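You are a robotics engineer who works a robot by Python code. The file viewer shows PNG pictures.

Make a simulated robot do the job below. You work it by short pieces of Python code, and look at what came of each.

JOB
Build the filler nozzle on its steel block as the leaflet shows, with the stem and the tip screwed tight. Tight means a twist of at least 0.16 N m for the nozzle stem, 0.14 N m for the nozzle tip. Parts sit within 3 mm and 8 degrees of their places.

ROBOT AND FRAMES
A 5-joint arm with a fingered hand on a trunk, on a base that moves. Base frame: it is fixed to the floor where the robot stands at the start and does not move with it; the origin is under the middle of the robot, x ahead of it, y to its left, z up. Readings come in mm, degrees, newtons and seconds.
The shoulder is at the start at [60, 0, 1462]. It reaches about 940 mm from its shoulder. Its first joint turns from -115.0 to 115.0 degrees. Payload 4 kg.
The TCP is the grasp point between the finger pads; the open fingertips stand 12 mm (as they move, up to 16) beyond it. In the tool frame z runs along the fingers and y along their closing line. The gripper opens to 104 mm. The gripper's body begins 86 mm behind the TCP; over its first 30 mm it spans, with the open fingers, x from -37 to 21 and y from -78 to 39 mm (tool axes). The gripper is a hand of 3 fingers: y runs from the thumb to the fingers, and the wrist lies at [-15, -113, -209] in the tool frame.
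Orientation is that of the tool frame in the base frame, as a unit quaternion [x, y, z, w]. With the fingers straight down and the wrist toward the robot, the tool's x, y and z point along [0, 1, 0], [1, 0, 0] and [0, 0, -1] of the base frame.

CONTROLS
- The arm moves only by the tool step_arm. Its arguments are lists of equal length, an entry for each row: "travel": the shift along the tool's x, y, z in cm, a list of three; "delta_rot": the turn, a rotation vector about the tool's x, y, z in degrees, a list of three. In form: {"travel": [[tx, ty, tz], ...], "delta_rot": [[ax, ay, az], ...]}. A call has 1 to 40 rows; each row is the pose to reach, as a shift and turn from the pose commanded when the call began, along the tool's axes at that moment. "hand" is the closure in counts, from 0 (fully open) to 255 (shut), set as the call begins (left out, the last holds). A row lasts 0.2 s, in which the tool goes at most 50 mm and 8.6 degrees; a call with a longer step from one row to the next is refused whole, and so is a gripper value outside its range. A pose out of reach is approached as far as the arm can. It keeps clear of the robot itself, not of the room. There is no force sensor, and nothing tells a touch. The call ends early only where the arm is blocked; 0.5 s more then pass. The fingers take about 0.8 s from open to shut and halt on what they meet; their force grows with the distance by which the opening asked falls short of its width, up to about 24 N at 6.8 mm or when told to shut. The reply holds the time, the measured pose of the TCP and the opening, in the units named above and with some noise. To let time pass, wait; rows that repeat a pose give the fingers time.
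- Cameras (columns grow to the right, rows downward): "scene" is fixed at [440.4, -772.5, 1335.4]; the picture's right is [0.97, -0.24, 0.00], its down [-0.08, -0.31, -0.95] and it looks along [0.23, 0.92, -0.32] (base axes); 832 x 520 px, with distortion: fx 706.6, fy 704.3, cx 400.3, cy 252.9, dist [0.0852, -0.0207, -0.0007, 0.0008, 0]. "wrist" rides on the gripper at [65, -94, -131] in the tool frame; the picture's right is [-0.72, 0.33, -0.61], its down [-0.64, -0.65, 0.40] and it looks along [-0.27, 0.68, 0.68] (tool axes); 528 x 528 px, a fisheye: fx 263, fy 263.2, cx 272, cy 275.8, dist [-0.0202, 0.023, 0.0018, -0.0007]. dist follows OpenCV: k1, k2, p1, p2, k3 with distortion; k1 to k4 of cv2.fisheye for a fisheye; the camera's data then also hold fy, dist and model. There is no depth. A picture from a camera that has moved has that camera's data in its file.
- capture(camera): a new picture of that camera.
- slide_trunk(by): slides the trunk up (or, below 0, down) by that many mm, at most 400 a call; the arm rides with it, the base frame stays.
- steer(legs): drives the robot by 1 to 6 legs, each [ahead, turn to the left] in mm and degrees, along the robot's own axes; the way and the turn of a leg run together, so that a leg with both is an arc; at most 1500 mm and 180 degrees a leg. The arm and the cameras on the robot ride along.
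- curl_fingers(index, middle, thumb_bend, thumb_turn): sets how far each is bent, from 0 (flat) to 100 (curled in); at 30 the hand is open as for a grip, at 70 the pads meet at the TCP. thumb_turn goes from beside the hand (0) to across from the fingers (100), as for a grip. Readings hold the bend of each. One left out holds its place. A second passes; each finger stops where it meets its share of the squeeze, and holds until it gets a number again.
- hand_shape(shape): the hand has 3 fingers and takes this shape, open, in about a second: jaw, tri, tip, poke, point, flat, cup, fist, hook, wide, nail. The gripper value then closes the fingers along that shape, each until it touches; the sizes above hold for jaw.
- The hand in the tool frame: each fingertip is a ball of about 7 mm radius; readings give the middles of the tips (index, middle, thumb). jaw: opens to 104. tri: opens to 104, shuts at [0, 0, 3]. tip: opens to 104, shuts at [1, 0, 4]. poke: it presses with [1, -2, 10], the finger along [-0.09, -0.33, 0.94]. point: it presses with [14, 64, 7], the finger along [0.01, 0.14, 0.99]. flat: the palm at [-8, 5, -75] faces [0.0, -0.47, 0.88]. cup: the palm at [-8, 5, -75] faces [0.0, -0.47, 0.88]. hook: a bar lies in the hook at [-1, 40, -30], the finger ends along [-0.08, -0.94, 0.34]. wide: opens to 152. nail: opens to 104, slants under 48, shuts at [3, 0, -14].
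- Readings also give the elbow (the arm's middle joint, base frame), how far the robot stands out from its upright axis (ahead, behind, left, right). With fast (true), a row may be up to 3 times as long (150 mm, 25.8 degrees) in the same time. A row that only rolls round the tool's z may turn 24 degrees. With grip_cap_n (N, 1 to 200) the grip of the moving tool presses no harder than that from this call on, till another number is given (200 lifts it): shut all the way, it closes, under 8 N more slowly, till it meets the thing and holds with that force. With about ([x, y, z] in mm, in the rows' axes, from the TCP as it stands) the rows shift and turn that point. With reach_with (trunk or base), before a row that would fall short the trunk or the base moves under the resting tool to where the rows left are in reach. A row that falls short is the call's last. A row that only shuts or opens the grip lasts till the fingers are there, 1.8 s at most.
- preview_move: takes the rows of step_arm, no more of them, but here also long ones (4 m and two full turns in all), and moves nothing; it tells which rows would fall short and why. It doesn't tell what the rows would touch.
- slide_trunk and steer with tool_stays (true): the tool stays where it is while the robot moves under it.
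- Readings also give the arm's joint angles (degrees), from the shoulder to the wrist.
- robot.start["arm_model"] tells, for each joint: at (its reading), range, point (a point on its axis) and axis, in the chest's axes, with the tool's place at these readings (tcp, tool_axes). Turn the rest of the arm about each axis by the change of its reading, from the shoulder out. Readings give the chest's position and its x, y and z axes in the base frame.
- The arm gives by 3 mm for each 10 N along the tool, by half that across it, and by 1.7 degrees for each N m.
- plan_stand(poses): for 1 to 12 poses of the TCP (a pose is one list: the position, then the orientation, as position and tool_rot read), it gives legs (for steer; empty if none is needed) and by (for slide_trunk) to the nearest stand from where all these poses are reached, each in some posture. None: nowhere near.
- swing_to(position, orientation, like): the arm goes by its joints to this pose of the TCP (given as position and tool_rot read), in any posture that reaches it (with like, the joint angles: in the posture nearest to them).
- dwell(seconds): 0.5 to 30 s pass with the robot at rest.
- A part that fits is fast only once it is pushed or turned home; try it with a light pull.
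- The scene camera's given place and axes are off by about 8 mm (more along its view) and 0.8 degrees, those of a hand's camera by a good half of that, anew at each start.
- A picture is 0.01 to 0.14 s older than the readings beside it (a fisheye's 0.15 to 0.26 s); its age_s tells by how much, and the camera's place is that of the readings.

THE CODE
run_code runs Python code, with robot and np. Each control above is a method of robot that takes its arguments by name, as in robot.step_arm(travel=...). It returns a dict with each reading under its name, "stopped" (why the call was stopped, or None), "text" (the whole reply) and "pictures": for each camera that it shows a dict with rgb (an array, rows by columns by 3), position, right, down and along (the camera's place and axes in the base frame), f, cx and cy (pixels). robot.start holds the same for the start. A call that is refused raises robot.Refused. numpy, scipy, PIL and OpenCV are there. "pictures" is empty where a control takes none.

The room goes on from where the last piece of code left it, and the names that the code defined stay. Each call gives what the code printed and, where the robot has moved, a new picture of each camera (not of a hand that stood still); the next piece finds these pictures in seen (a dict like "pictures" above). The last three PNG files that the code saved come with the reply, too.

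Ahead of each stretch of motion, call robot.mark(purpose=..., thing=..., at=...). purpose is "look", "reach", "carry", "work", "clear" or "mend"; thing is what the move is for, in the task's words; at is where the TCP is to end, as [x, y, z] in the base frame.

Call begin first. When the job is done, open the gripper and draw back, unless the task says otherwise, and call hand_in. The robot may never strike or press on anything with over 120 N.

Request:
begin()

```text
The code runs in /workdir/runs/start0.
time_s: 0.0
position: [281.6, 182.4, 1020.3]
tool_rot: [0.453, 0.858, 0.222, 0.093]
grip_width: 103.6
shape: jaw
bend: [30.0, 30.0, 30.0, 97.0]
fingertips: [[6.2, 58.1, 3.4], [-10.9, 60.0, 4.2], [0.1, -58.5, 2.6]]
joint angles: [-36.1, 92.9, 0.0, 137.4, 0.0, -115.2, 2.6]
elbow: [332.3, 198.2, 1409.5]
trunk travel left (down, up): [-975.0, 15.0]
robot x, y, heading: [3.0, 3.9, 0.1]
stands out: [417.0, 286.0, 326.0, 326.0]
chest position: [-0.3, 0.1, 1462.0]
chest axes: [[1.0, 0.0, 0.0], [0.0, 1.0, -0.0002], [0.0, 0.0002, 1.0]]
at 0 s; pictures: scene, wrist
```

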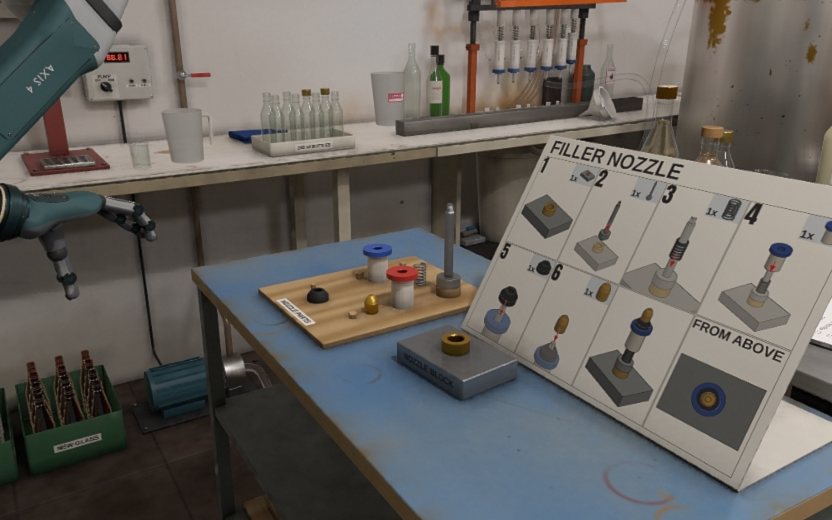

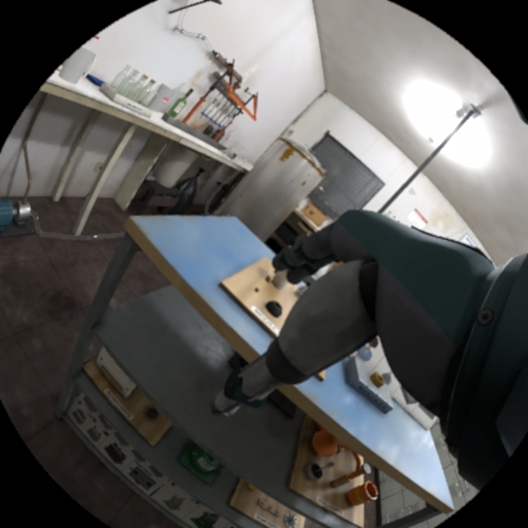

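```python
import numpy as np, cv2, json
from PIL import Image
print({k:v for k,v in robot.start.items() if k not in('pictures',)})
P=robot.start['pictures']
for c in P: print(c,{k:v for k,v in P[c].items() if k!='rgb'})
def crop(rgb,box,s,name):
    im=Image.fromarray(rgb).crop(box); im=im.resize((int(im.width*s),int(im.height*s)),Image.LANCZOS); im.save(name)
ims=[robot.capture(camera='scene')['pictures']['scene']['rgb'].astype(float) for i in range(12)]
avg=np.mean(ims,0).round().astype(np.uint8)
S0=avg
crop(avg,(460,125,832,495),3.5,'a.png')
crop(avg,(250,190,530,410),5,'b.png')
```

```text
{'stopped': None, 'text': 'time_s: 0.0\nposition: [281.6, 182.4, 1020.3]\ntool_rot: [0.453, 0.858, 0.222, 0.093]\ngrip_width: 103.6\nshape: jaw\nbend: [30.0, 30.0, 30.0, 97.0]\nfingertips: [[6.2, 58.1, 3.4], [-10.9, 60.0, 4.2], [0.1, -58.5, 2.6]]\njoint angles: [-36.1, 92.9, 0.0, 137.4, 0.0, -115.2, 2.6]\nelbow: [332.3, 198.2, 1409.5]\ntrunk travel left (down, up): [-975.0, 15.0]\nrobot x, y, heading: [3.0, 3.9, 0.1]\nstands out: [417.0, 286.0, 326.0, 326.0]\nchest position: [-0.3, 0.1, 1462.0]\nchest axes: [[1.0, 0.0, 0.0], [0.0, 1.0, -0.0002], [0.0, 0.0002, 1.0]]', 'time_s': 0.0, 'position': [281.6, 182.4, 1020.3], 'tool_rot': [0.453, 0.858, 0.222, 0.093], 'grip_width': 103.6, 'shape': 'jaw', 'bend': [30.0, 30.0, 30.0, 97.0], 'fingertips': [[6.2, 58.1, 3.4], [-10.9, 60.0, 4.2], [0.1, -58.5, 2.6]], 'joint angles': [-36.1, 92.9, 0.0, 137.4, 0.0, -115.2, 2.6], 'elbow': [332.3, 198.2, 1409.5], 'trunk travel left (down, up)': [-975.0, 15.0], 'robot x, y, heading': [3.0, 3.9, 0.1], 'stands out': [417.0, 286.0, 326.0, 326.0], 'chest position': [-0.3, 0.1, 1462.0], 'chest axes': [[1.0, 0.0, 0.0], [0.0, 1.0, -0.0002], [0.0, 0.0002, 1.0]], 'arm_model': {'at': [-36.07, 92.94, 0.0, 137.43,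 0.0, -115.17, 2.63], 'range': [[-112.0, 112.0], [-18.0, 155.0], [0.0, 0.0], [2.0, 147.0], [0.0, 0.0], [-115.0, 115.0], [-172.0, 172.0]], 'point': [[60.0, -0.2, -99.9], [60.0, -0.2, 0.1], [142.2, 59.6, -5.1], [332.4, 198.2, -54.6], [281.0, 160.8, -155.8], [130.9, 51.5, -309.6], [182.1, 88.7, -339.4]], 'axis': [[0.0, 0.0002, -1.0], [-0.5888, 0.8083, 0.0001], [0.0, 0.0, 0.0], [-0.5888, 0.8083, 0.0001], [0.0, 0.0, 0.0], [-0.5888, 0.8083, 0.0001], [0.7313, 0.5328, -0.4258]], 'slides': [False, False, False, False, False, False, False], 'tcp': [281.3, 181.7, -441.1], 'tool_axes': [[-0.5724, 0.8189, 0.0416], [0.7363, 0.491, 0.4656], [0.3609, 0.2971, -0.884]]}}
scene {'position': array([ 440.4, -772.5, 1335.4]), 'right': array([ 0.9714, -0.2374,  0.    ]), 'down': array([-0.0758, -0.31  , -0.9477]), 'along': array([ 0.225 ,  0.9206, -0.3192]), 'f': 706.6, 'cx': 400.3, 'cy': 252.9, 'fy': 704.3, 'dist': array([ 0.0852, -0.0207, -0.0007,  0.0008,  0.    ]), 'model': 'radial', 'age_s': 0.088}
wrist {'position': array([ 126.6,  150. , 1096.3]), 'right': array([ 0.4301, -0.6114,  0.6642]), 'down': array([ 0.0306, -0.7255, -0.6875]), 'along': array([ 0.9022,  0.316 , -0.2933]), 'f': 263.0, 'cx': 272.0, 'cy': 275.8, 'fy': 263.2, 'dist': array([-0.0202,  0.023 ,  0.0018, -0.0007]), 'model': 'fisheye', 'age_s': 0.18}
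at 0 s; pictures: a.png, b.png
```

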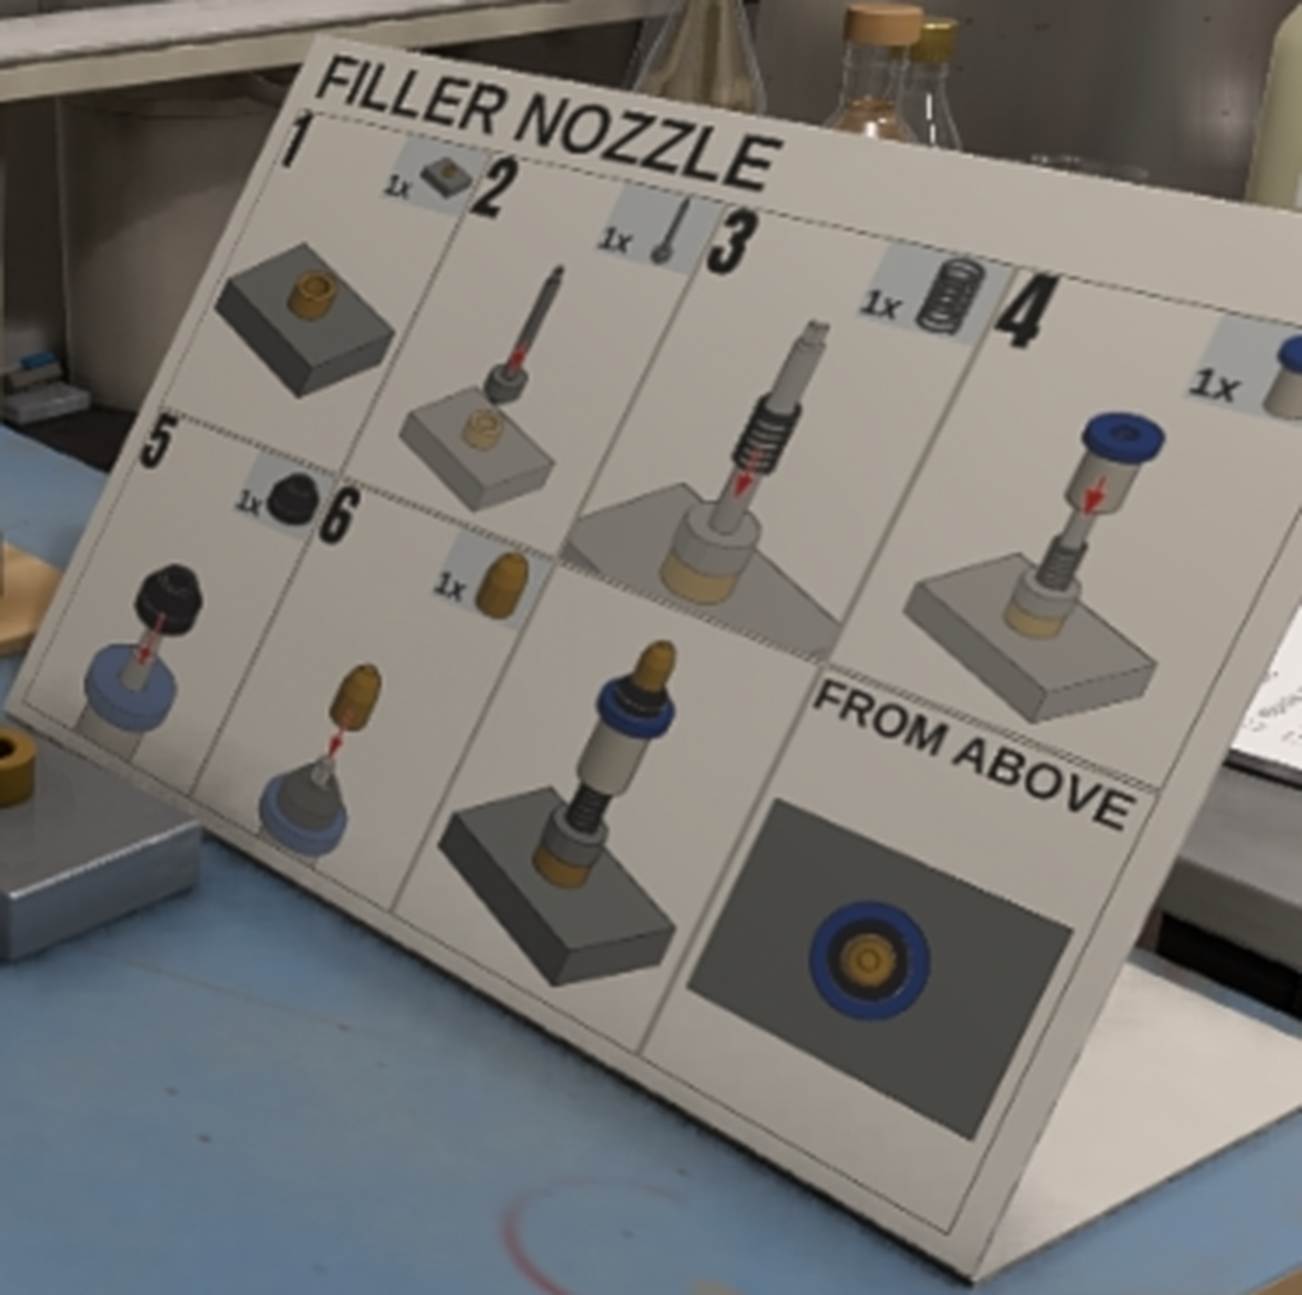

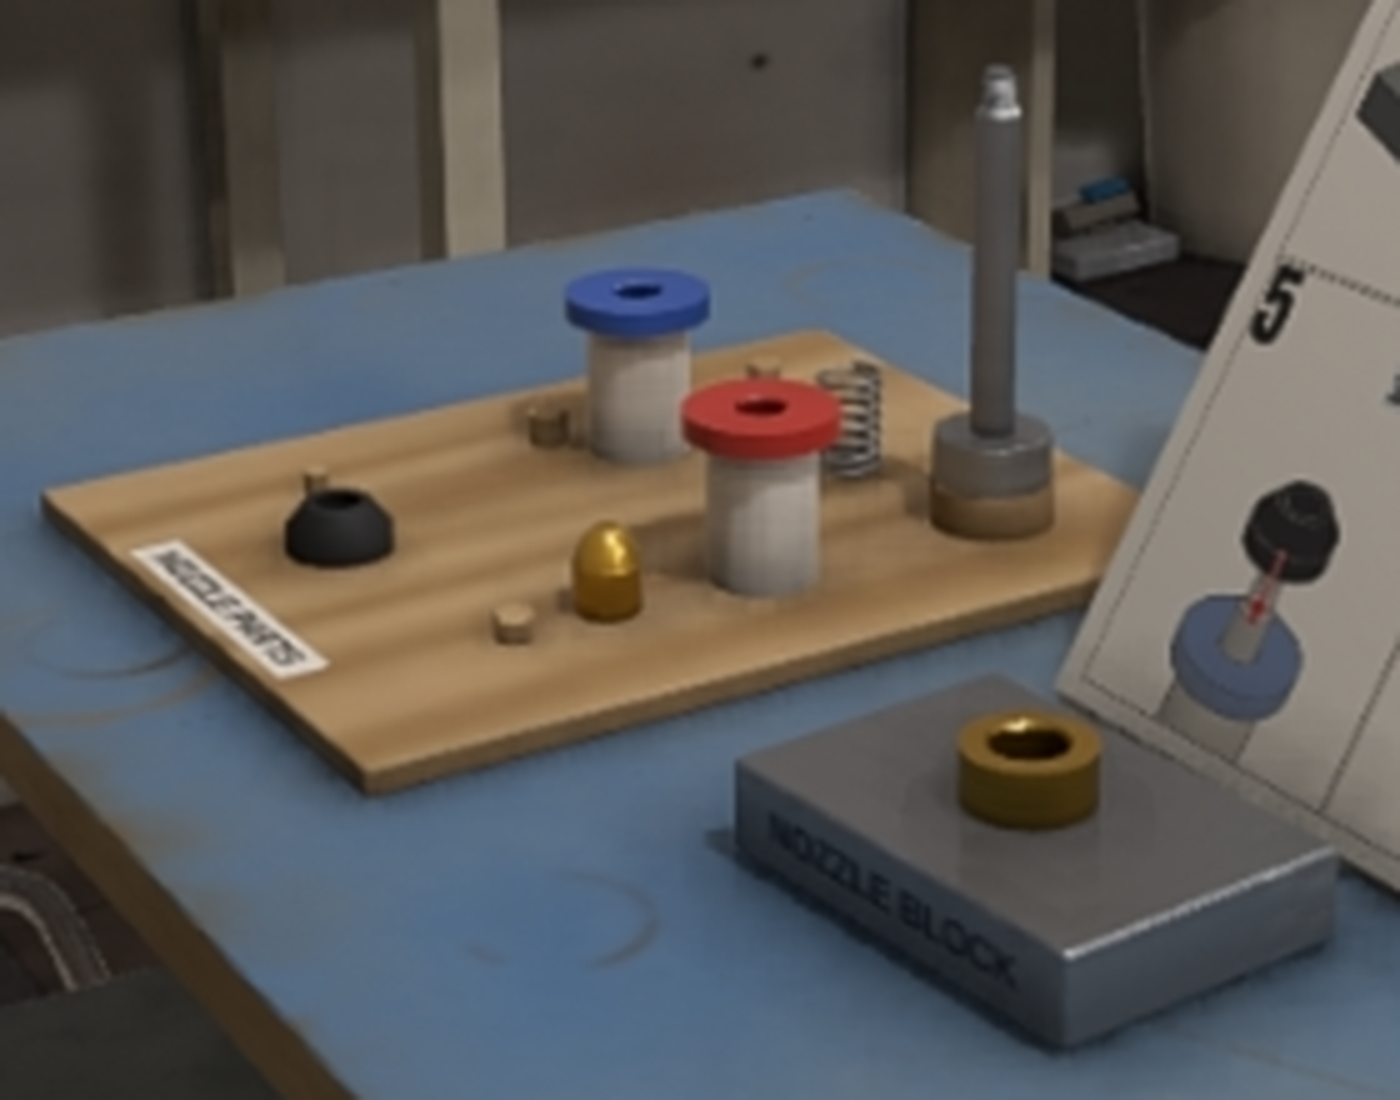

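```python
from scipy.spatial.transform import Rotation as Rot
from scipy.optimize import least_squares
def grab(cam,n=10):
    rs=[robot.capture(camera=cam) for i in range(n)]
    ps=[r['pictures'][cam] for r in rs]
    d=dict(ps[-1]); d['rgb']=np.mean([p['rgb'].astype(float) for p in ps],0)
    for k in('position','right','down','along'): d[k]=np.mean([p[k] for p in ps],0)
    d['rs']=[{k:v for k,v in r.items() if k not in('pictures',)} for r in rs]
    return d
def u8(a): return np.clip(a,0,255).round().astype(np.uint8)
def camR(c):
    M=np.array([c['right'],c['down'],c['along']]); U,_,V=np.linalg.svd(M); return U@V
def proj(c,X):
    X=np.atleast_2d(np.array(X,float)); Y=(X-c['position'])@camR(c).T; k=c['dist']
    if c['model']=='fisheye':
        r=np.hypot(Y[:,0],Y[:,1])+1e-12; t=np.arctan2(r,Y[:,2]); td=t*(1+k[0]*t**2+k[1]*t**4+k[2]*t**6+k[3]*t**8)
        x=Y[:,0]/r*td;y=Y[:,1]/r*td
    else:
        a=Y[:,0]/Y[:,2];b=Y[:,1]/Y[:,2];r2=a*a+b*b;f=1+k[0]*r2+k[1]*r2**2+k[4]*r2**3
        x=a*f+2*k[2]*a*b+k[3]*(r2+2*a*a);y=b*f+k[2]*(r2+2*b*b)+2*k[3]*a*b
    return np.stack([c['f']*x+c['cx'],c['fy']*y+c['cy']],1)
def ray(c,uv):
    x=(uv[0]-c['cx'])/c['f'];y=(uv[1]-c['cy'])/c['fy'];k=c['dist']
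    if c['model']=='fisheye':
        td=np.hypot(x,y);t=td
        for i in range(30): t=td/(1+k[0]*t**2+k[1]*t**4+k[2]*t**6+k[3]*t**8)
        d=np.array([np.sin(t)*x/td,np.sin(t)*y/td,np.cos(t)])
    else:
        a,b=x,y
        for i in range(30):
            r2=a*a+b*b;f=1+k[0]*r2+k[1]*r2**2+k[4]*r2**3
            a,b=(x-2*k[2]*a*b-k[3]*(r2+2*a*a))/f,(y-k[2]*(r2+2*b*b)-2*k[3]*a*b)/f
        d=np.array([a,b,1]);d/=np.linalg.norm(d)
    return d@camR(c)
def tri(obs):
    A=np.zeros((3,3));b=np.zeros(3)
    for c,uv in obs:
        d=ray(c,uv);M=np.eye(3)-np.outer(d,d);A+=M;b+=M@c['position']
    X=np.linalg.solve(A,b)
    return X,[np.round(proj(c,X)[0]-uv,1) for c,uv in obs]
def onz(c,uv,z):
    d=ray(c,uv);return c['position']+d*(z-c['position'][2])/d[2]
from PIL import ImageDraw
def zoom(c,box,s,name,pts=None,lines=None,gamma=1.0,grid=True):
    rgb=c['rgb'] if isinstance(c,dict) else c
    rgb=255*(np.clip(rgb,0,255)/255.)**gamma
    im=Image.fromarray(u8(rgb)).crop(box); im=im.resize((int(im.width*s),int(im.height*s)),Image.BICUBIC)
    D=ImageDraw.Draw(im)
    T=lambda p:((p[0]-box[0]+.5)*s,(p[1]-box[1]+.5)*s)
    if grid:
        st=10 if s>=5 else 20
        for u in range((box[0]//st+1)*st,box[2],st):
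            x=T((u,0))[0];D.line([(x,0),(x,8)],fill=(255,255,0));D.text((x-8,9),str(u),fill=(255,255,0))
        for v in range((box[1]//st+1)*st,box[3],st):
            y=T((0,v))[1];D.line([(0,y),(8,y)],fill=(255,255,0));D.text((10,y-5),str(v),fill=(255,255,0))
    if pts is not None:
        for p in pts:
            x,y=T(p);D.line([(x-5,y),(x+5,y)],fill=(0,255,0));D.line([(x,y-5),(x,y+5)],fill=(0,255,0))
    if lines is not None:
        for L in lines: D.line([T(p) for p in L],fill=(0,255,0))
    if name: im.save(name)
    return im
np.set_printoptions(precision=2,suppress=True,linewidth=150)
S0=grab('scene',20);W0=grab('wrist',20)
print(W0['rs'][0])
zoom(W0,(110,200,470,528),4,'a.png')
zoom(W0,(210,240,330,350),10,'b.png')
zoom(S0,(0,150,160,320),7,'c.png',gamma=0.7)
```

```text
{'stopped': None, 'text': 'taken', 'taken': ''}
at 0 s; pictures: a.png, b.png, c.png
```

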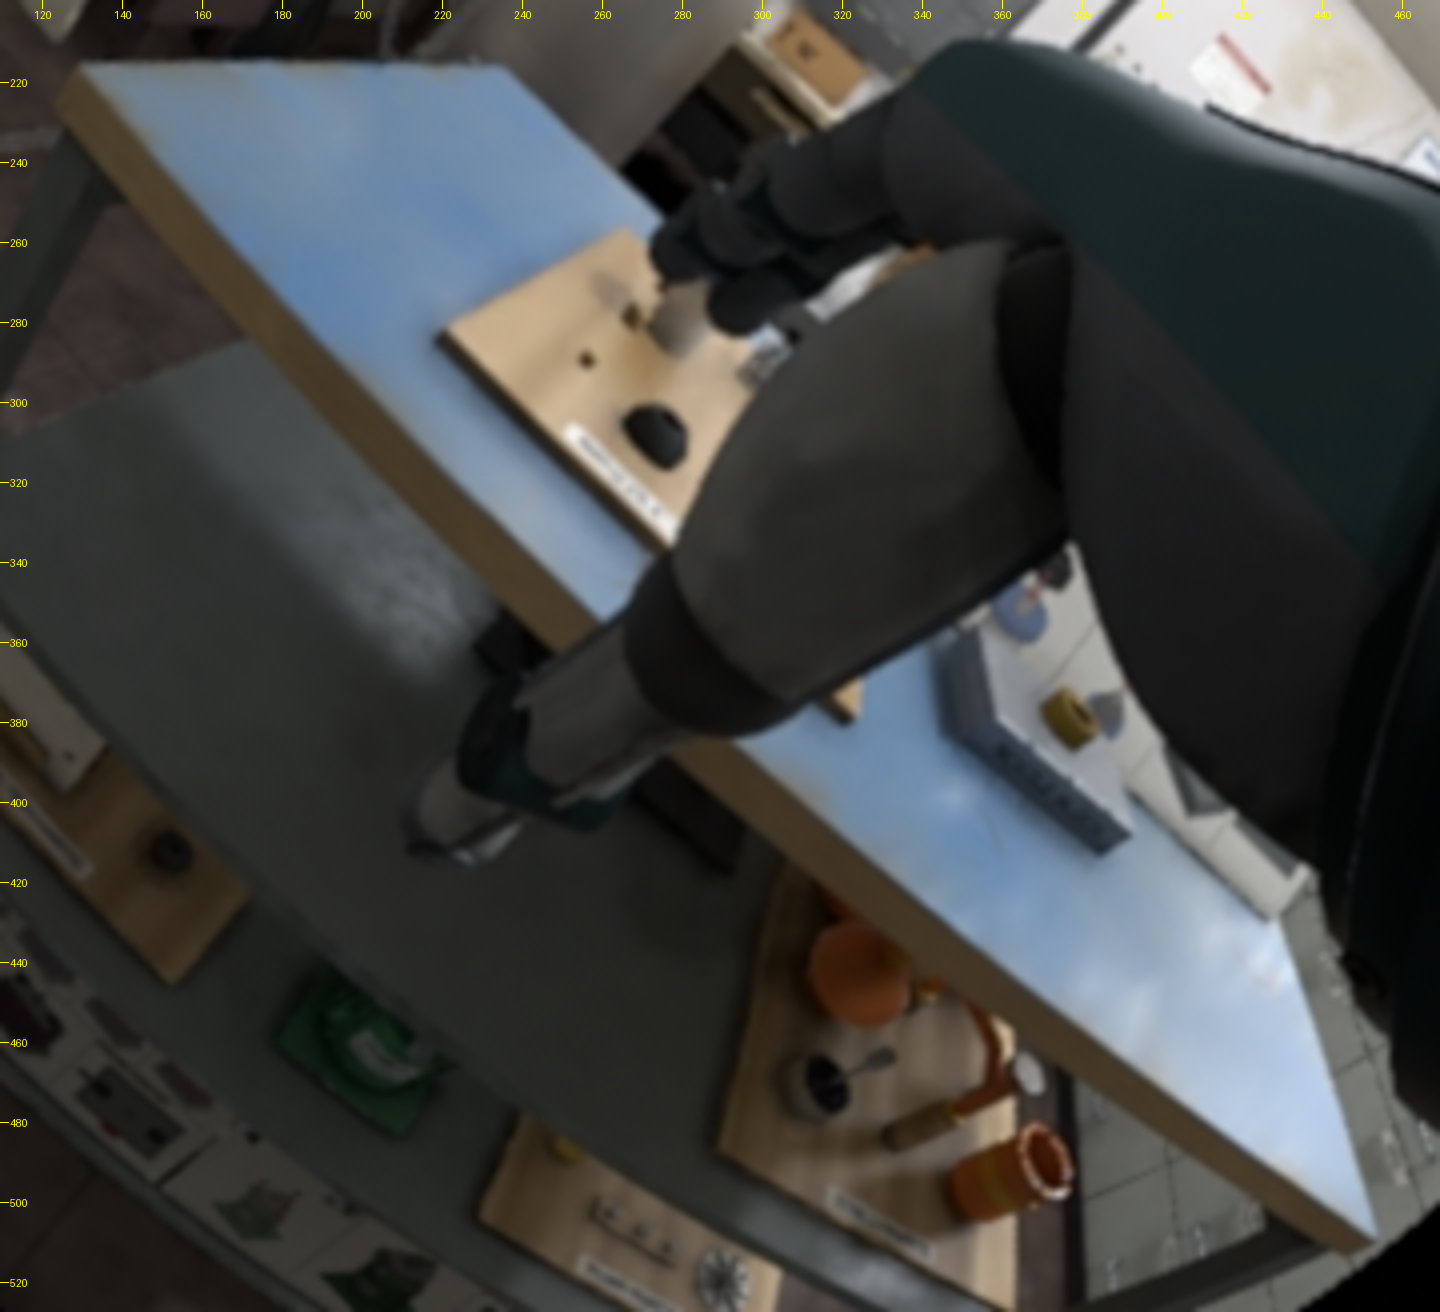

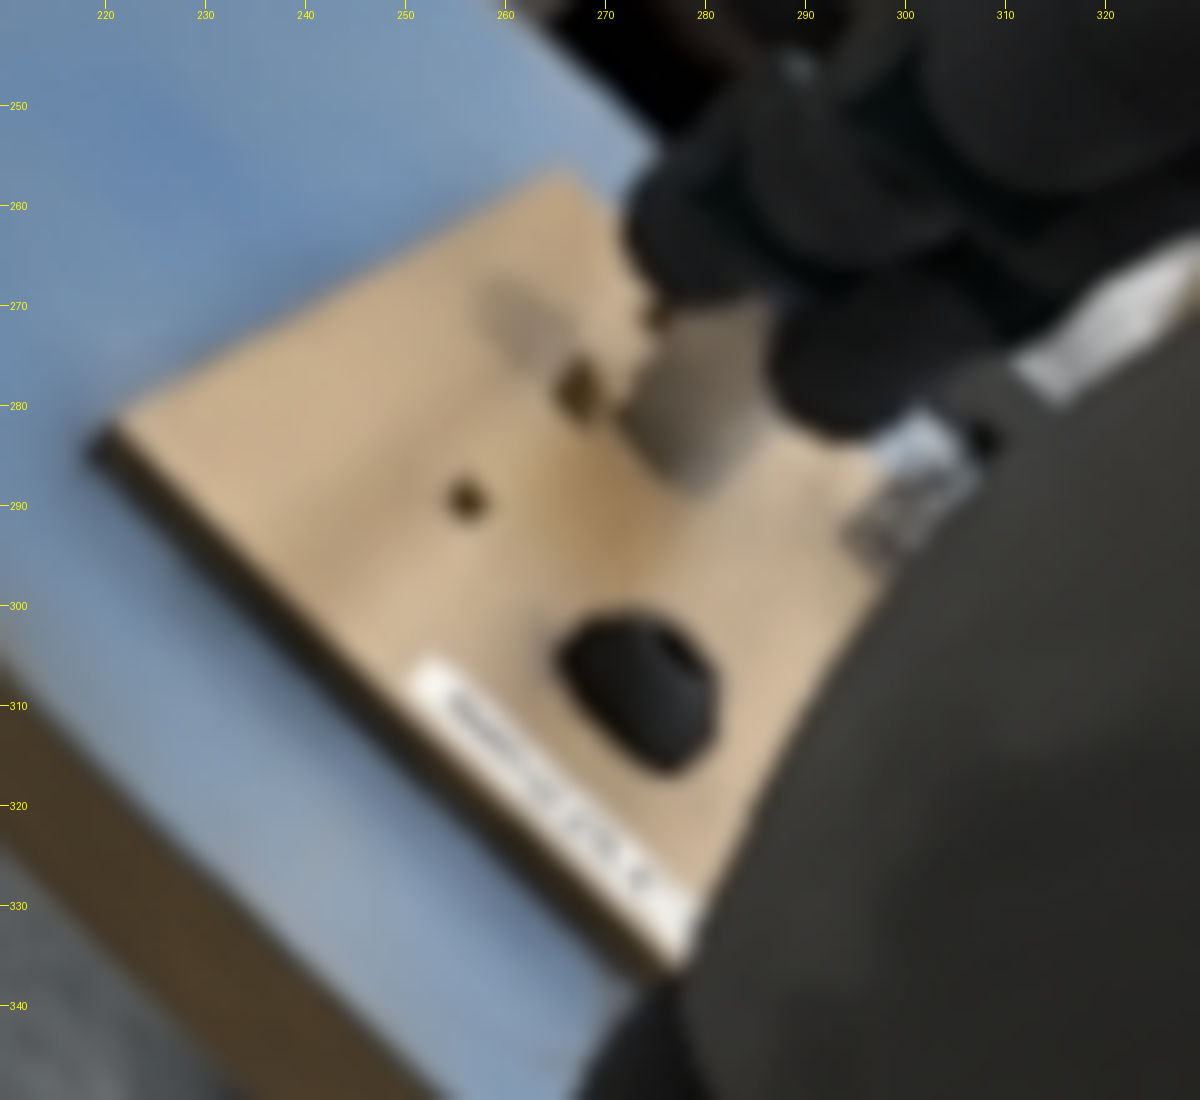

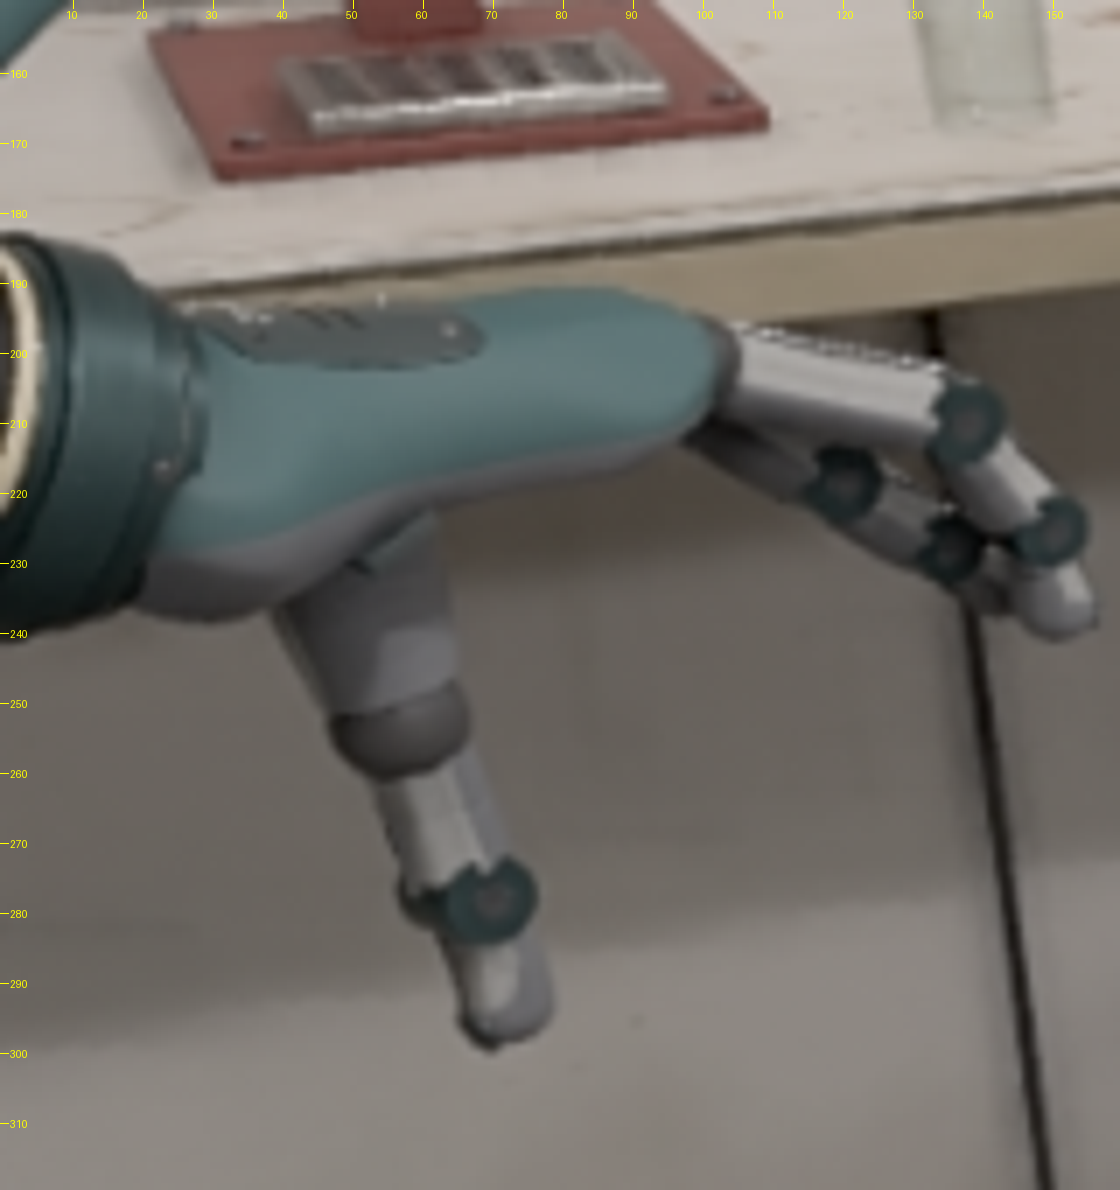

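```python
prs={'A':((257.9,288.5),(221,281)),'B':((412.5,255.5),(266,256)),'C':((323.1,343.9),(323.5,377)),'cone':((317.1,289.1),(278,305)),'boss':((455.5,337.9),(380,377.5)),'T1':((191,268.5),(129,215)),'T2':((419.5,227.1),(235,216))}
for k,(a,b) in prs.items(): print(k,*tri([(S0,a),(W0,b)]))
tips=np.array(robot.start['fingertips']);R0=Rot.from_quat(robot.start['tool_rot']).as_matrix();p0=np.array(robot.start['position'])
tw=p0+tips@R0.T
print(proj(S0,tw),proj(W0,tw))
zoom(S0,(405,195,475,305),11,'a.png',gamma=0.8)
zoom(S0,(295,235,425,325),11,'b.png',gamma=0.8)
zoom(S0,(390,315,525,410),10,'c.png',gamma=0.8)
```

```text
A [470.49 327.15 912.11] [array([ 0. , -0.2]), array([-0.1,  0.1])]
B [755.47 421.73 914.7 ] [array([ 0. , -0.1]), array([-0. ,  0.1])]
C [546.7  102.81 911.4 ] [array([ 0.5, -1.5]), array([-0.6,  1.1])]
cone [557.89 254.34 929.79] [array([-0.1,  0.4]), array([ 0.2, -0.3])]
boss [702.28   3.39 947.81] [array([ 0.2, -0.9]), array([-0.3,  0.5])]
T1 [360.52 480.61 901.52] [array([-0.1,  0.3]), array([ 0.2, -0.3])]
T2 [825.9  631.3  904.03] [array([ 0., -0.]), array([-0.,  0.])]
[[144.82 236.66]
 [153.04 239.18]
 [ 75.67 295.21]] [[282.83 267.05]
 [297.35 279.33]
 [228.77 404.89]]
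at 0 s; pictures: a.png, b.png, c.png
```

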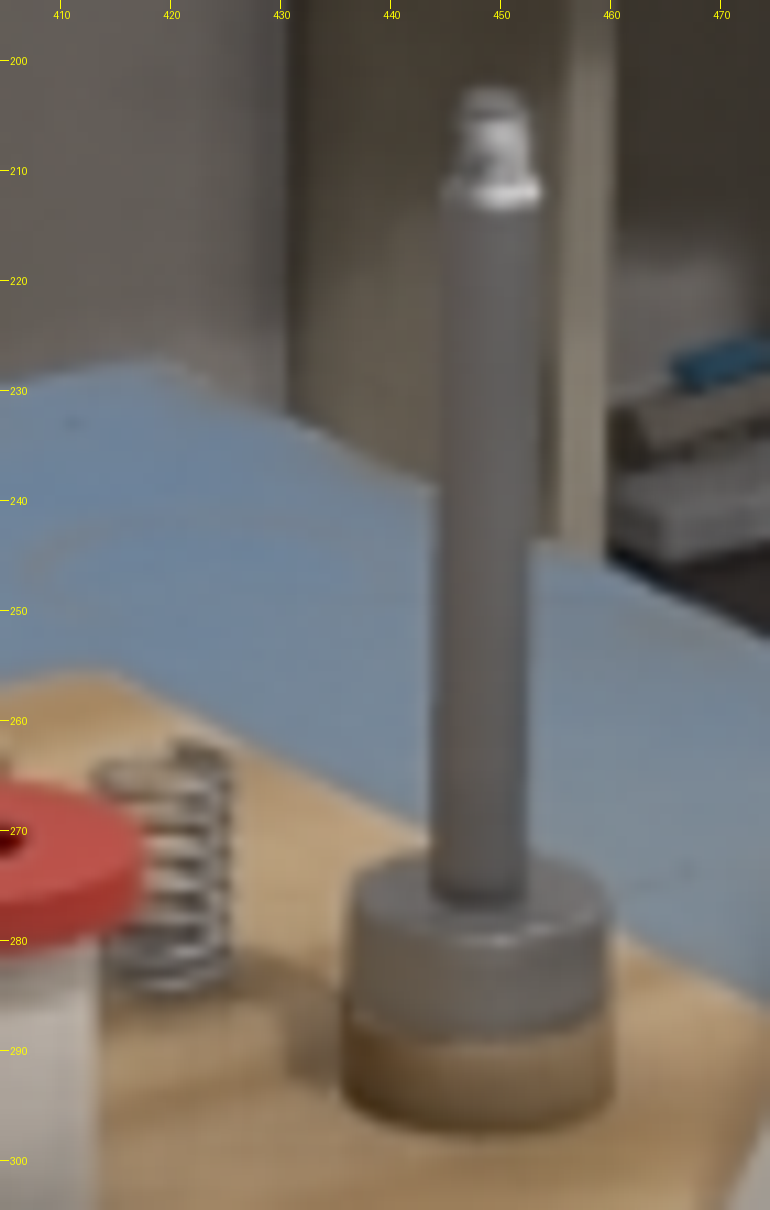

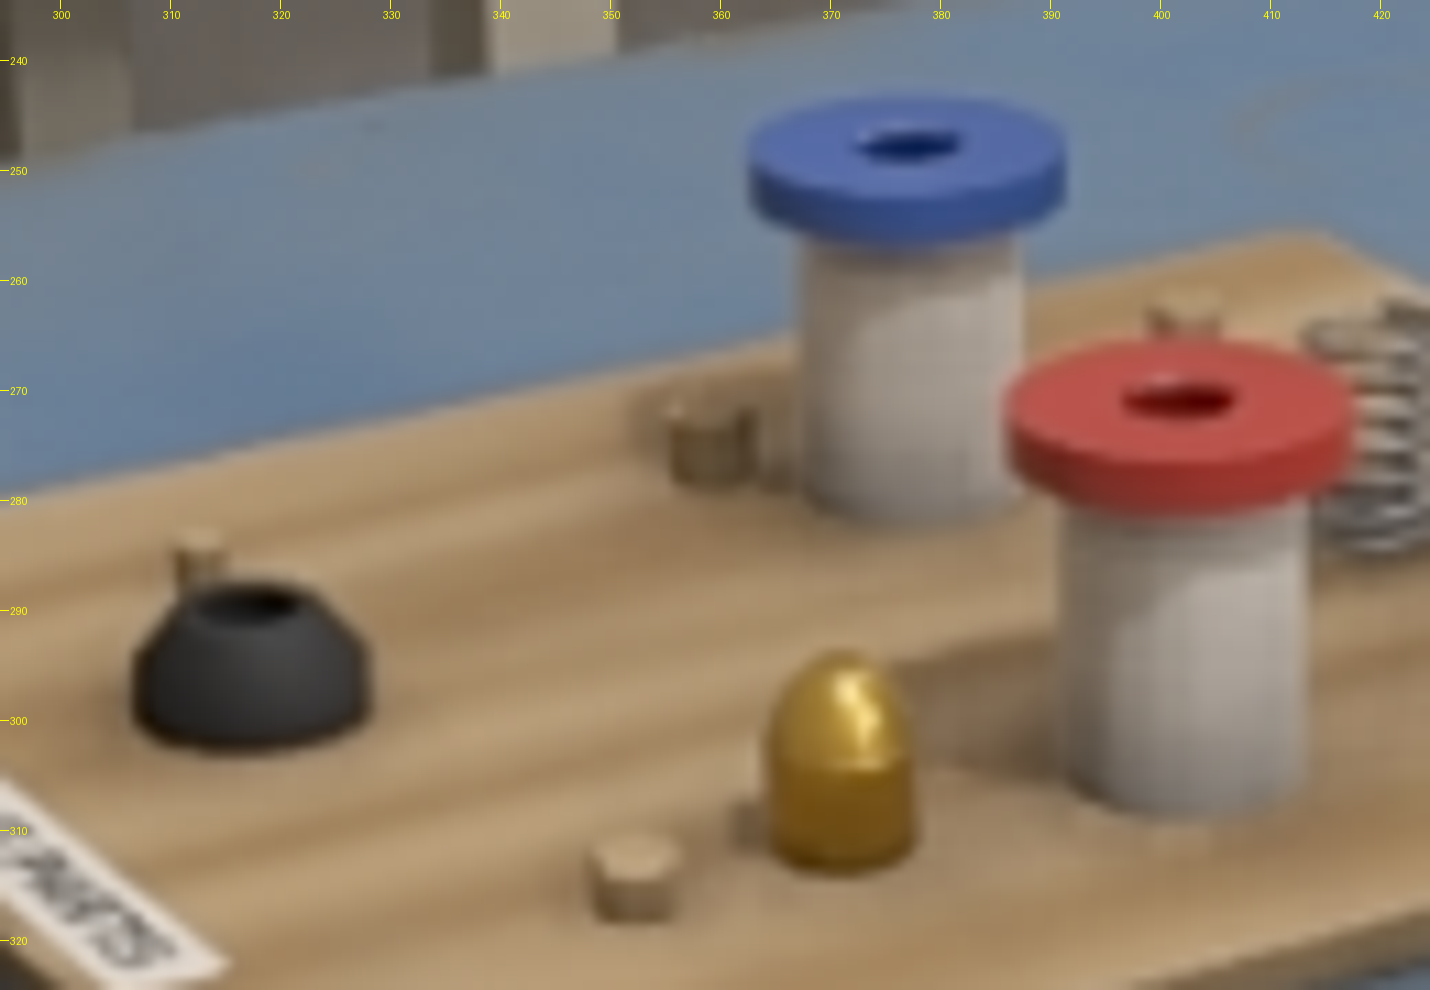

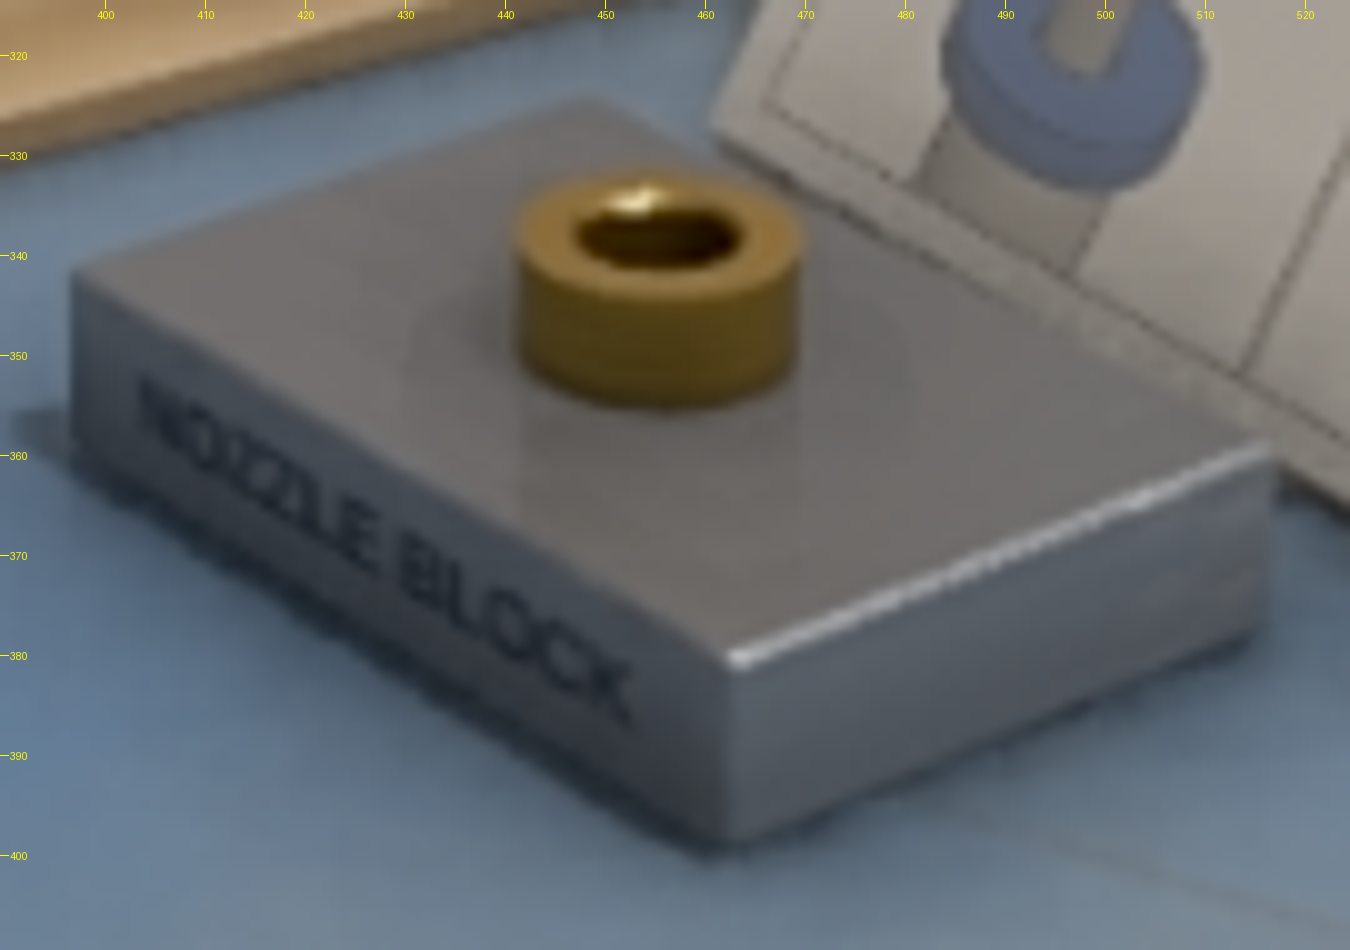

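```python
def mmpp(c,X): return ((X-c['position'])@camR(c)[2])/c['f']
def zat(c,X,v):
    f=lambda z:proj(c,[X[0],X[1],z[0]])[0,1]-v
    return least_squares(f,[X[2]]).x[0]
zb=912
for n,uv,ws,vs in [('stem',(448,293.3),[24.5,23.6,9,6.3],[284.7,275.7,211,203.3]),('spring',(419.3,282.5),[12.5],[263.5]),('blue',(377.4,279.2),[20.5,29,10],[247.7,252.3]),('red',(402,304.7),[22.5,32,10.5],[270.7]),('cone',(317.4,299.3),[22,11],[289.3,295]),('tip',(371,311.6),[13.7],[293.7,302])]:
    X=onz(S0,uv,zb);s=mmpp(S0,X);print(n,X,np.array(ws)*s,[round(zat(S0,X,v)-zb,1) for v in vs])
X=onz(S0,(455.4,337.8),947);print('boss',X,np.array([29,17.5])*mmpp(S0,X),zat(S0,X,349.3))
for uv in[(396.7,341.5),(448.5,324),(516.8,359.5),(463,380.3)]:print(onz(S0,uv,930))
X=onz(S0,(463,380.3),930);print(zat(S0,X,399.5))
print('leaflet',onz(S0,(460.5,328.5),902),onz(S0,(738,491),902))
print('table',onz(S0,(191,268.5),902),onz(S0,(418,519),902),onz(S0,(419.5,227),902))
AM=robot.start['arm_model']
JI=[0,1,3,5,6]
def fk(q,chest=None):
    R=np.eye(3);t=np.zeros(3)
    for j,qi in zip(JI,q):
        a=np.array(AM['axis'][j]);a=a/np.linalg.norm(a);p=np.array(AM['point'][j])
        Rj=Rot.from_rotvec(a*np.radians(qi-AM['at'][j])).as_matrix()
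        t=t+R@(p-Rj@p);R=R@Rj
    Rt=np.array(AM['tool_axes']).T;U,_,V=np.linalg.svd(Rt);Rt=U@V
    p=R@np.array(AM['tcp'])+t;R=R@Rt
    if chest is not None: p=chest[0]+chest[1]@p;R=chest[1]@R
    return p,R
def chestof(r): 
    M=np.array(r['chest axes']).T;U,_,V=np.linalg.svd(M)
    return (np.array(r['chest position']),U@V)
ch=chestof(robot.start)
q0=np.array(robot.start['joint angles'])[JI]
print(fk(q0,ch),p0,R0)
for q in [(0,0,0,0,0),(0,90,90,0,0),(0,90,90,-90,0),(0,45,90,-45,0)]:
    print(q,*fk(q,ch))
```

```text
stem [764.81 232.8  912.  ] [39.31 37.86 14.44 10.11] [np.float64(14.8), np.float64(30.2), np.float64(136.9), np.float64(149.2)]
spring [732.8  290.38 912.  ] [20.86] [np.float64(33.7)]
blue [668.11 322.23 912.  ] [34.65 49.01 16.9 ] [np.float64(56.2), np.float64(48.1)]
red [681.86 204.47 912.  ] [34.67 49.31 16.18] [np.float64(55.9)]
cone [558.22 257.36 912.  ] [34.55 17.28] [np.float64(16.9), np.float64(7.3)]
tip [630.15 189.57 912.  ] [20.62] [np.float64(29.1), np.float64(15.6)]
boss [701.72   2.82 947.  ] [36.79 22.2 ] 930.8767054398111
[635.13  44.16 930.  ]
[717.54  81.02 930.  ]
[767.69 -39.95 930.  ]
[686.27 -74.55 930.  ]
904.6538023773829
leaflet [748.89 120.76 902.  ] [ 887.95 -286.88  902.  ]
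table [360.68 481.09 902.  ] [ 582.39 -258.36  902.  ] [827.83 638.32 902.  ]
(array([ 281.38,  182.15, 1021.13]), array([[-0.57,  0.74,  0.36],
       [ 0.82,  0.49,  0.3 ],
       [ 0.04,  0.47, -0.88]])) [ 281.6  182.4 1020.3] [[-0.57  0.74  0.36]
 [ 0.82  0.49  0.3 ]
 [ 0.04  0.47 -0.88]]
(0, 0, 0, 0, 0) [  95.06   15.03 2391.41] [[ 0.  -0.8  0.6]
 [ 1.   0.   0. ]
 [-0.   0.6  0.8]]
(0, 90, 90, 0, 0) [401.1   14.94 834.75] [[-0.   0.8 -0.6]
 [ 1.   0.  -0. ]
 [-0.  -0.6 -0.8]]
(0, 90, 90, -90, 0) [ 671.79   14.96 1034.76] [[-0.   0.6  0.8]
 [ 1.   0.  -0. ]
 [-0.   0.8 -0.6]]
(0, 45, 90, -45, 0) [ 838.63   14.99 1415.96] [[-0.   0.6  0.8]
 [ 1.   0.  -0. ]
 [-0.   0.8 -0.6]]
at 0 s; pictures: none, as the robot has not moved
```

```python
ps=[robot.capture(camera='wrist')['pictures']['wrist'] for i in range(8)]
for p in ps: print(p['position'],np.round(p['right'],4).tolist(),p['age_s'])
_,R00=fk((0,0,0,0,0)); 
print(np.round(R00,4).tolist())
SH=np.array([59.7,-0.1])
WR=R00.T@(np.array([60,-0.2,0])*[1,1,0]+[0,0,341+356.4]-fk((0,0,0,0,0))[0]); print('wrist in tool',WR)
Rz=lambda a:Rot.from_euler('z',a,degrees=True).as_matrix()
Ry=lambda a:Rot.from_euler('y',a,degrees=True).as_matrix()
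A0=np.degrees(np.arctan2(R00[0,2],R00[2,2]));print(A0)
def pose(P,roll=0,tilt=0,g=(0,0,0),beta=None):
    """tool point g at P; roll joint; tilt = depression of the closing line (fingers lower than the thumb)"""
    if beta is None:
        y=Rz(roll)@R00[:,1]
        f=lambda b:(Ry(b[0])@y)[2]+np.sin(np.radians(tilt))
        beta=least_squares(f,[140.+tilt],xtol=1e-12,ftol=1e-12).x[0]
    P=np.array(P,float);az=np.degrees(np.arctan2(P[1]-SH[1],P[0]-SH[0]))
    for i in range(30):
        R=Rz(az)@Ry(beta)@Rz(roll)@R00;p=P-R@np.array(g,float);W=p+R@WR
        n=np.array([-np.sin(np.radians(az)),np.cos(np.radians(az))])
        az+=np.degrees(((W[:2]-SH)@n)/np.linalg.norm(P[:2]-SH))
    return p,R
print(pose(p0,roll=2.63,beta=92.94+137.43-115.17),R0)
cmd=[p0.copy(),R0.copy()]
def rows(poses):
    p,R=cmd
    return dict(travel=[(R.T@(a-p)/10).tolist() for a,b in poses],delta_rot=[np.degrees(Rot.from_matrix(R.T@b).as_rotvec()).tolist() for a,b in poses])
def ease(n): 
    t=np.arange(1,n+1)/n; return t*t*(3-2*t)*0.7+0.3*t
b0=92.94+137.43-115.17;b1=180-A0
T1=np.array([590,208,1115.])
path=[pose(p0+(T1-p0)*s+np.array([0,0,25])*np.sin(np.pi*s),roll=2.63*(1-s),beta=b0+(b1-b0)*s) for s in ease(12)]
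print(robot.preview_move(**rows(path))['text'])
L=[pose(P) for P in[(765,233,1030),(765,233,1110),(733,290,935),(668,322,955),(558,257,920),(630,190,925),(702,3,1050),(702,3,1160)]]
print(robot.plan_stand(poses=[list(p)+list(Rot.from_matrix(R).as_quat()) for p,R in L])['text'])
for l in L: print(l[0],robot.preview_move(**rows(path+[l]))['text'])
```

```text
[ 126.6  150.  1096.3] [0.4301, -0.6114, 0.6642] 0.18
[ 126.6  150.  1096.3] [0.4301, -0.6114, 0.6642] 0.18
[ 126.6  150.  1096.3] [0.4301, -0.6114, 0.6642] 0.18
[ 126.6  150.  1096.3] [0.4301, -0.6114, 0.6642] 0.18
[ 126.6  150.  1096.3] [0.4301, -0.6114, 0.6642] 0.18
[ 126.6  150.  1096.3] [0.4301, -0.6114, 0.6642] 0.18
[ 126.6  150.  1096.3] [0.4301, -0.6114, 0.6642] 0.18
[ 126.6  150.  1096.3] [0.4301, -0.6114, 0.6642] 0.18
[[0.0, -0.7986, 0.6019], [1.0, -0.0001, -0.0001], [0.0001, 0.6019, 0.7986]]
wrist in tool [ -14.98 -111.42 -206.56]
37.00773874967236
(array([ 281.6,  182.4, 1020.3]), array([[-0.57,  0.74,  0.36],
       [ 0.82,  0.49,  0.3 ],
       [ 0.04,  0.47, -0.88]])) [[-0.57  0.74  0.36]
 [ 0.82  0.49  0.3 ]
 [ 0.04  0.47 -0.88]]
every row is in reach
fingertips at the last pose, as now bent (base frame): [[642.0, 233.0, 1113.0], [649.0, 217.0, 1112.0], [534.0, 187.0, 1114.0]]
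legs: []
by: -200.0
[ 765.  233. 1030.] every row is in reach
fingertips at the last pose, as now bent (base frame): [[818.0, 256.0, 1028.0], [824.0, 240.0, 1027.0], [708.0, 215.0, 1029.0]]
[ 765.  233. 1110.] every row is in reach
fingertips at the last pose, as now bent (base frame): [[818.0, 256.0, 1108.0], [824.0, 240.0, 1107.0], [708.0, 215.0, 1109.0]]
[733. 290. 935.] every row is in reach
fingertips at the last pose, as now bent (base frame): [[784.0, 317.0, 933.0], [791.0, 302.0, 932.0], [678.0, 267.0, 934.0]]
[668. 322. 955.] every row is in reach
fingertips at the last pose, as now bent (base frame): [[717.0, 353.0, 953.0], [725.0, 338.0, 952.0], [615.0, 295.0, 954.0]]
[558. 257. 920.] every row is in reach
fingertips at the last pose, as now bent (base frame): [[607.0, 287.0, 918.0], [616.0, 272.0, 917.0], [505.0, 231.0, 919.0]]
[630. 190. 925.] every row is in reach
fingertips at the last pose, as now bent (base frame): [[683.0, 212.0, 923.0], [689.0, 196.0, 922.0], [573.0, 172.0, 924.0]]
[ 702.    3. 1050.] every row is in reach
fingertips at the last pose, as now bent (base frame): [[760.0, 8.0, 1048.0], [761.0, -9.0, 1047.0], [643.0, 4.0, 1049.0]]
[ 702.    3. 1160.] every row is in reach
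fingertips at the last pose, as now bent (base frame): [[760.0, 8.0, 1158.0], [761.0, -9.0, 1157.0], [643.0, 4.0, 1159.0]]
at 0 s; pictures: scene, wrist
```

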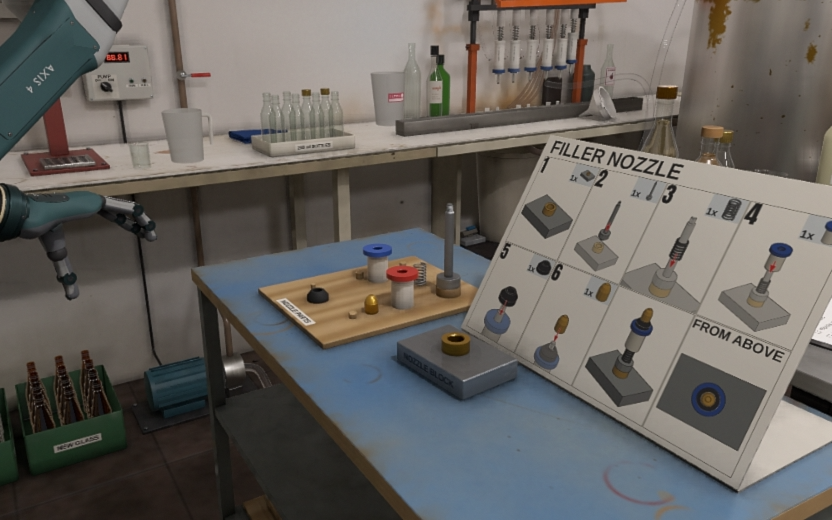

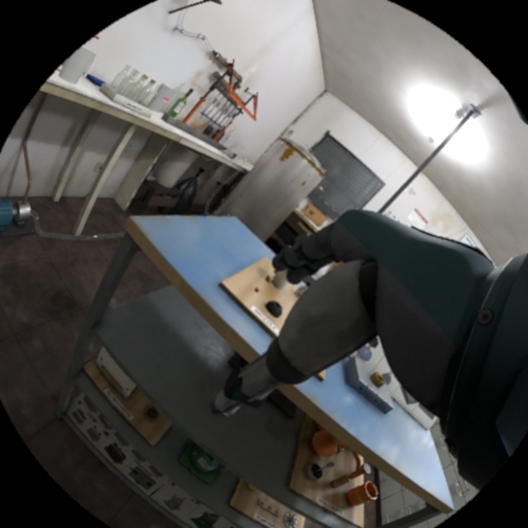

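```python
LOG=[]
def meas(r): return np.array(r['position']),Rot.from_quat(r['tool_rot']).as_matrix()
def report(r):
    p,R=meas(r)
    print('t',r['time_s'],'stopped',r['stopped'],'pos',p,'err',p-cmd[0],'roterr',np.degrees(Rot.from_matrix(R@cmd[1].T).as_rotvec()),'w',r['grip_width'],'bend',r['bend'],'tips',r['fingertips'],'q',np.array(r['joint angles'])[JI],'chest',r['chest position'])
def go(poses,quiet=False,**kw):
    global last
    r=robot.step_arm(**rows(poses),**kw); last=r
    cmd[0]=poses[-1][0].copy();cmd[1]=poses[-1][1].copy()
    LOG.append((cmd[0].copy(),cmd[1].copy(),{k:v for k,v in r.items() if k!='pictures'}))
    if not quiet or r['stopped']: report(r)
    if r['stopped']: print(r['text'])
    return r
robot.mark(purpose='reach',thing='nozzle stem',at=[765,233,1035])
r=go(path,hand=110)
print(r['text'])
r=robot.slide_trunk(by=-200,tool_stays=True);last=r;report(r)
S1=grab('scene',12);W1=grab('wrist',12);r1=r
zoom(W1,(0,120,400,520),3.5,'a.png')
```

```text
t 2.9 stopped None pos [ 588.8  208.  1115.4] err [-1.2  0.   0.4] roterr [-0.09  0.07  0.19] w 59.8 bend [47.0, 47.0, 47.0, 100.0] tips [[6.4, 35.8, 3.8], [-11.0, 36.9, 3.4], [-0.3, -37.0, 2.8]] q [-19.9  52.  106.5 -15.5  -0.1] chest [-0.3, 0.1, 1462.0]
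time_s: 2.9
position: [588.8, 208.0, 1115.4]
tool_rot: [0.573, 0.82, -0.001, 0.0]
grip_width: 59.8
shape: jaw
bend: [47.0, 47.0, 47.0, 100.0]
fingertips: [[6.4, 35.8, 3.8], [-11.0, 36.9, 3.4], [-0.3, -37.0, 2.8]]
joint angles: [-19.9, 52.0, 0.0, 106.5, 0.0, -15.5, -0.1]
elbow: [331.6, 99.1, 1640.7]
joints allow a turn about the tool's z of: [0.0, 0.0]
trunk travel left (down, up): [-975.0, 15.0]
robot x, y, heading: [3.0, 3.9, 0.1]
stands out: [660.0, 286.0, 326.0, 326.0]
chest position: [-0.3, 0.1, 1462.0]
chest axes: [[1.0, 0.0, 0.0], [0.0, 1.0, -0.0001], [0.0, 0.0001, 1.0]]
t 6.4 stopped None pos [ 589.3  208.1 1117.1] err [-0.7  0.1  2.1] roterr [-0.06 -0.09  0.19] w 59.8 bend [47.0, 47.0, 47.0, 100.0] tips [[6.4, 35.8, 3.8], [-11.0, 36.9, 3.4], [-0.3, -37.0, 2.8]] q [-19.9  25.6 110.    7.4  -0.1] chest [0.5, 0.1, 1263.8]
at 6 s; pictures: scene, wrist, a.png
```

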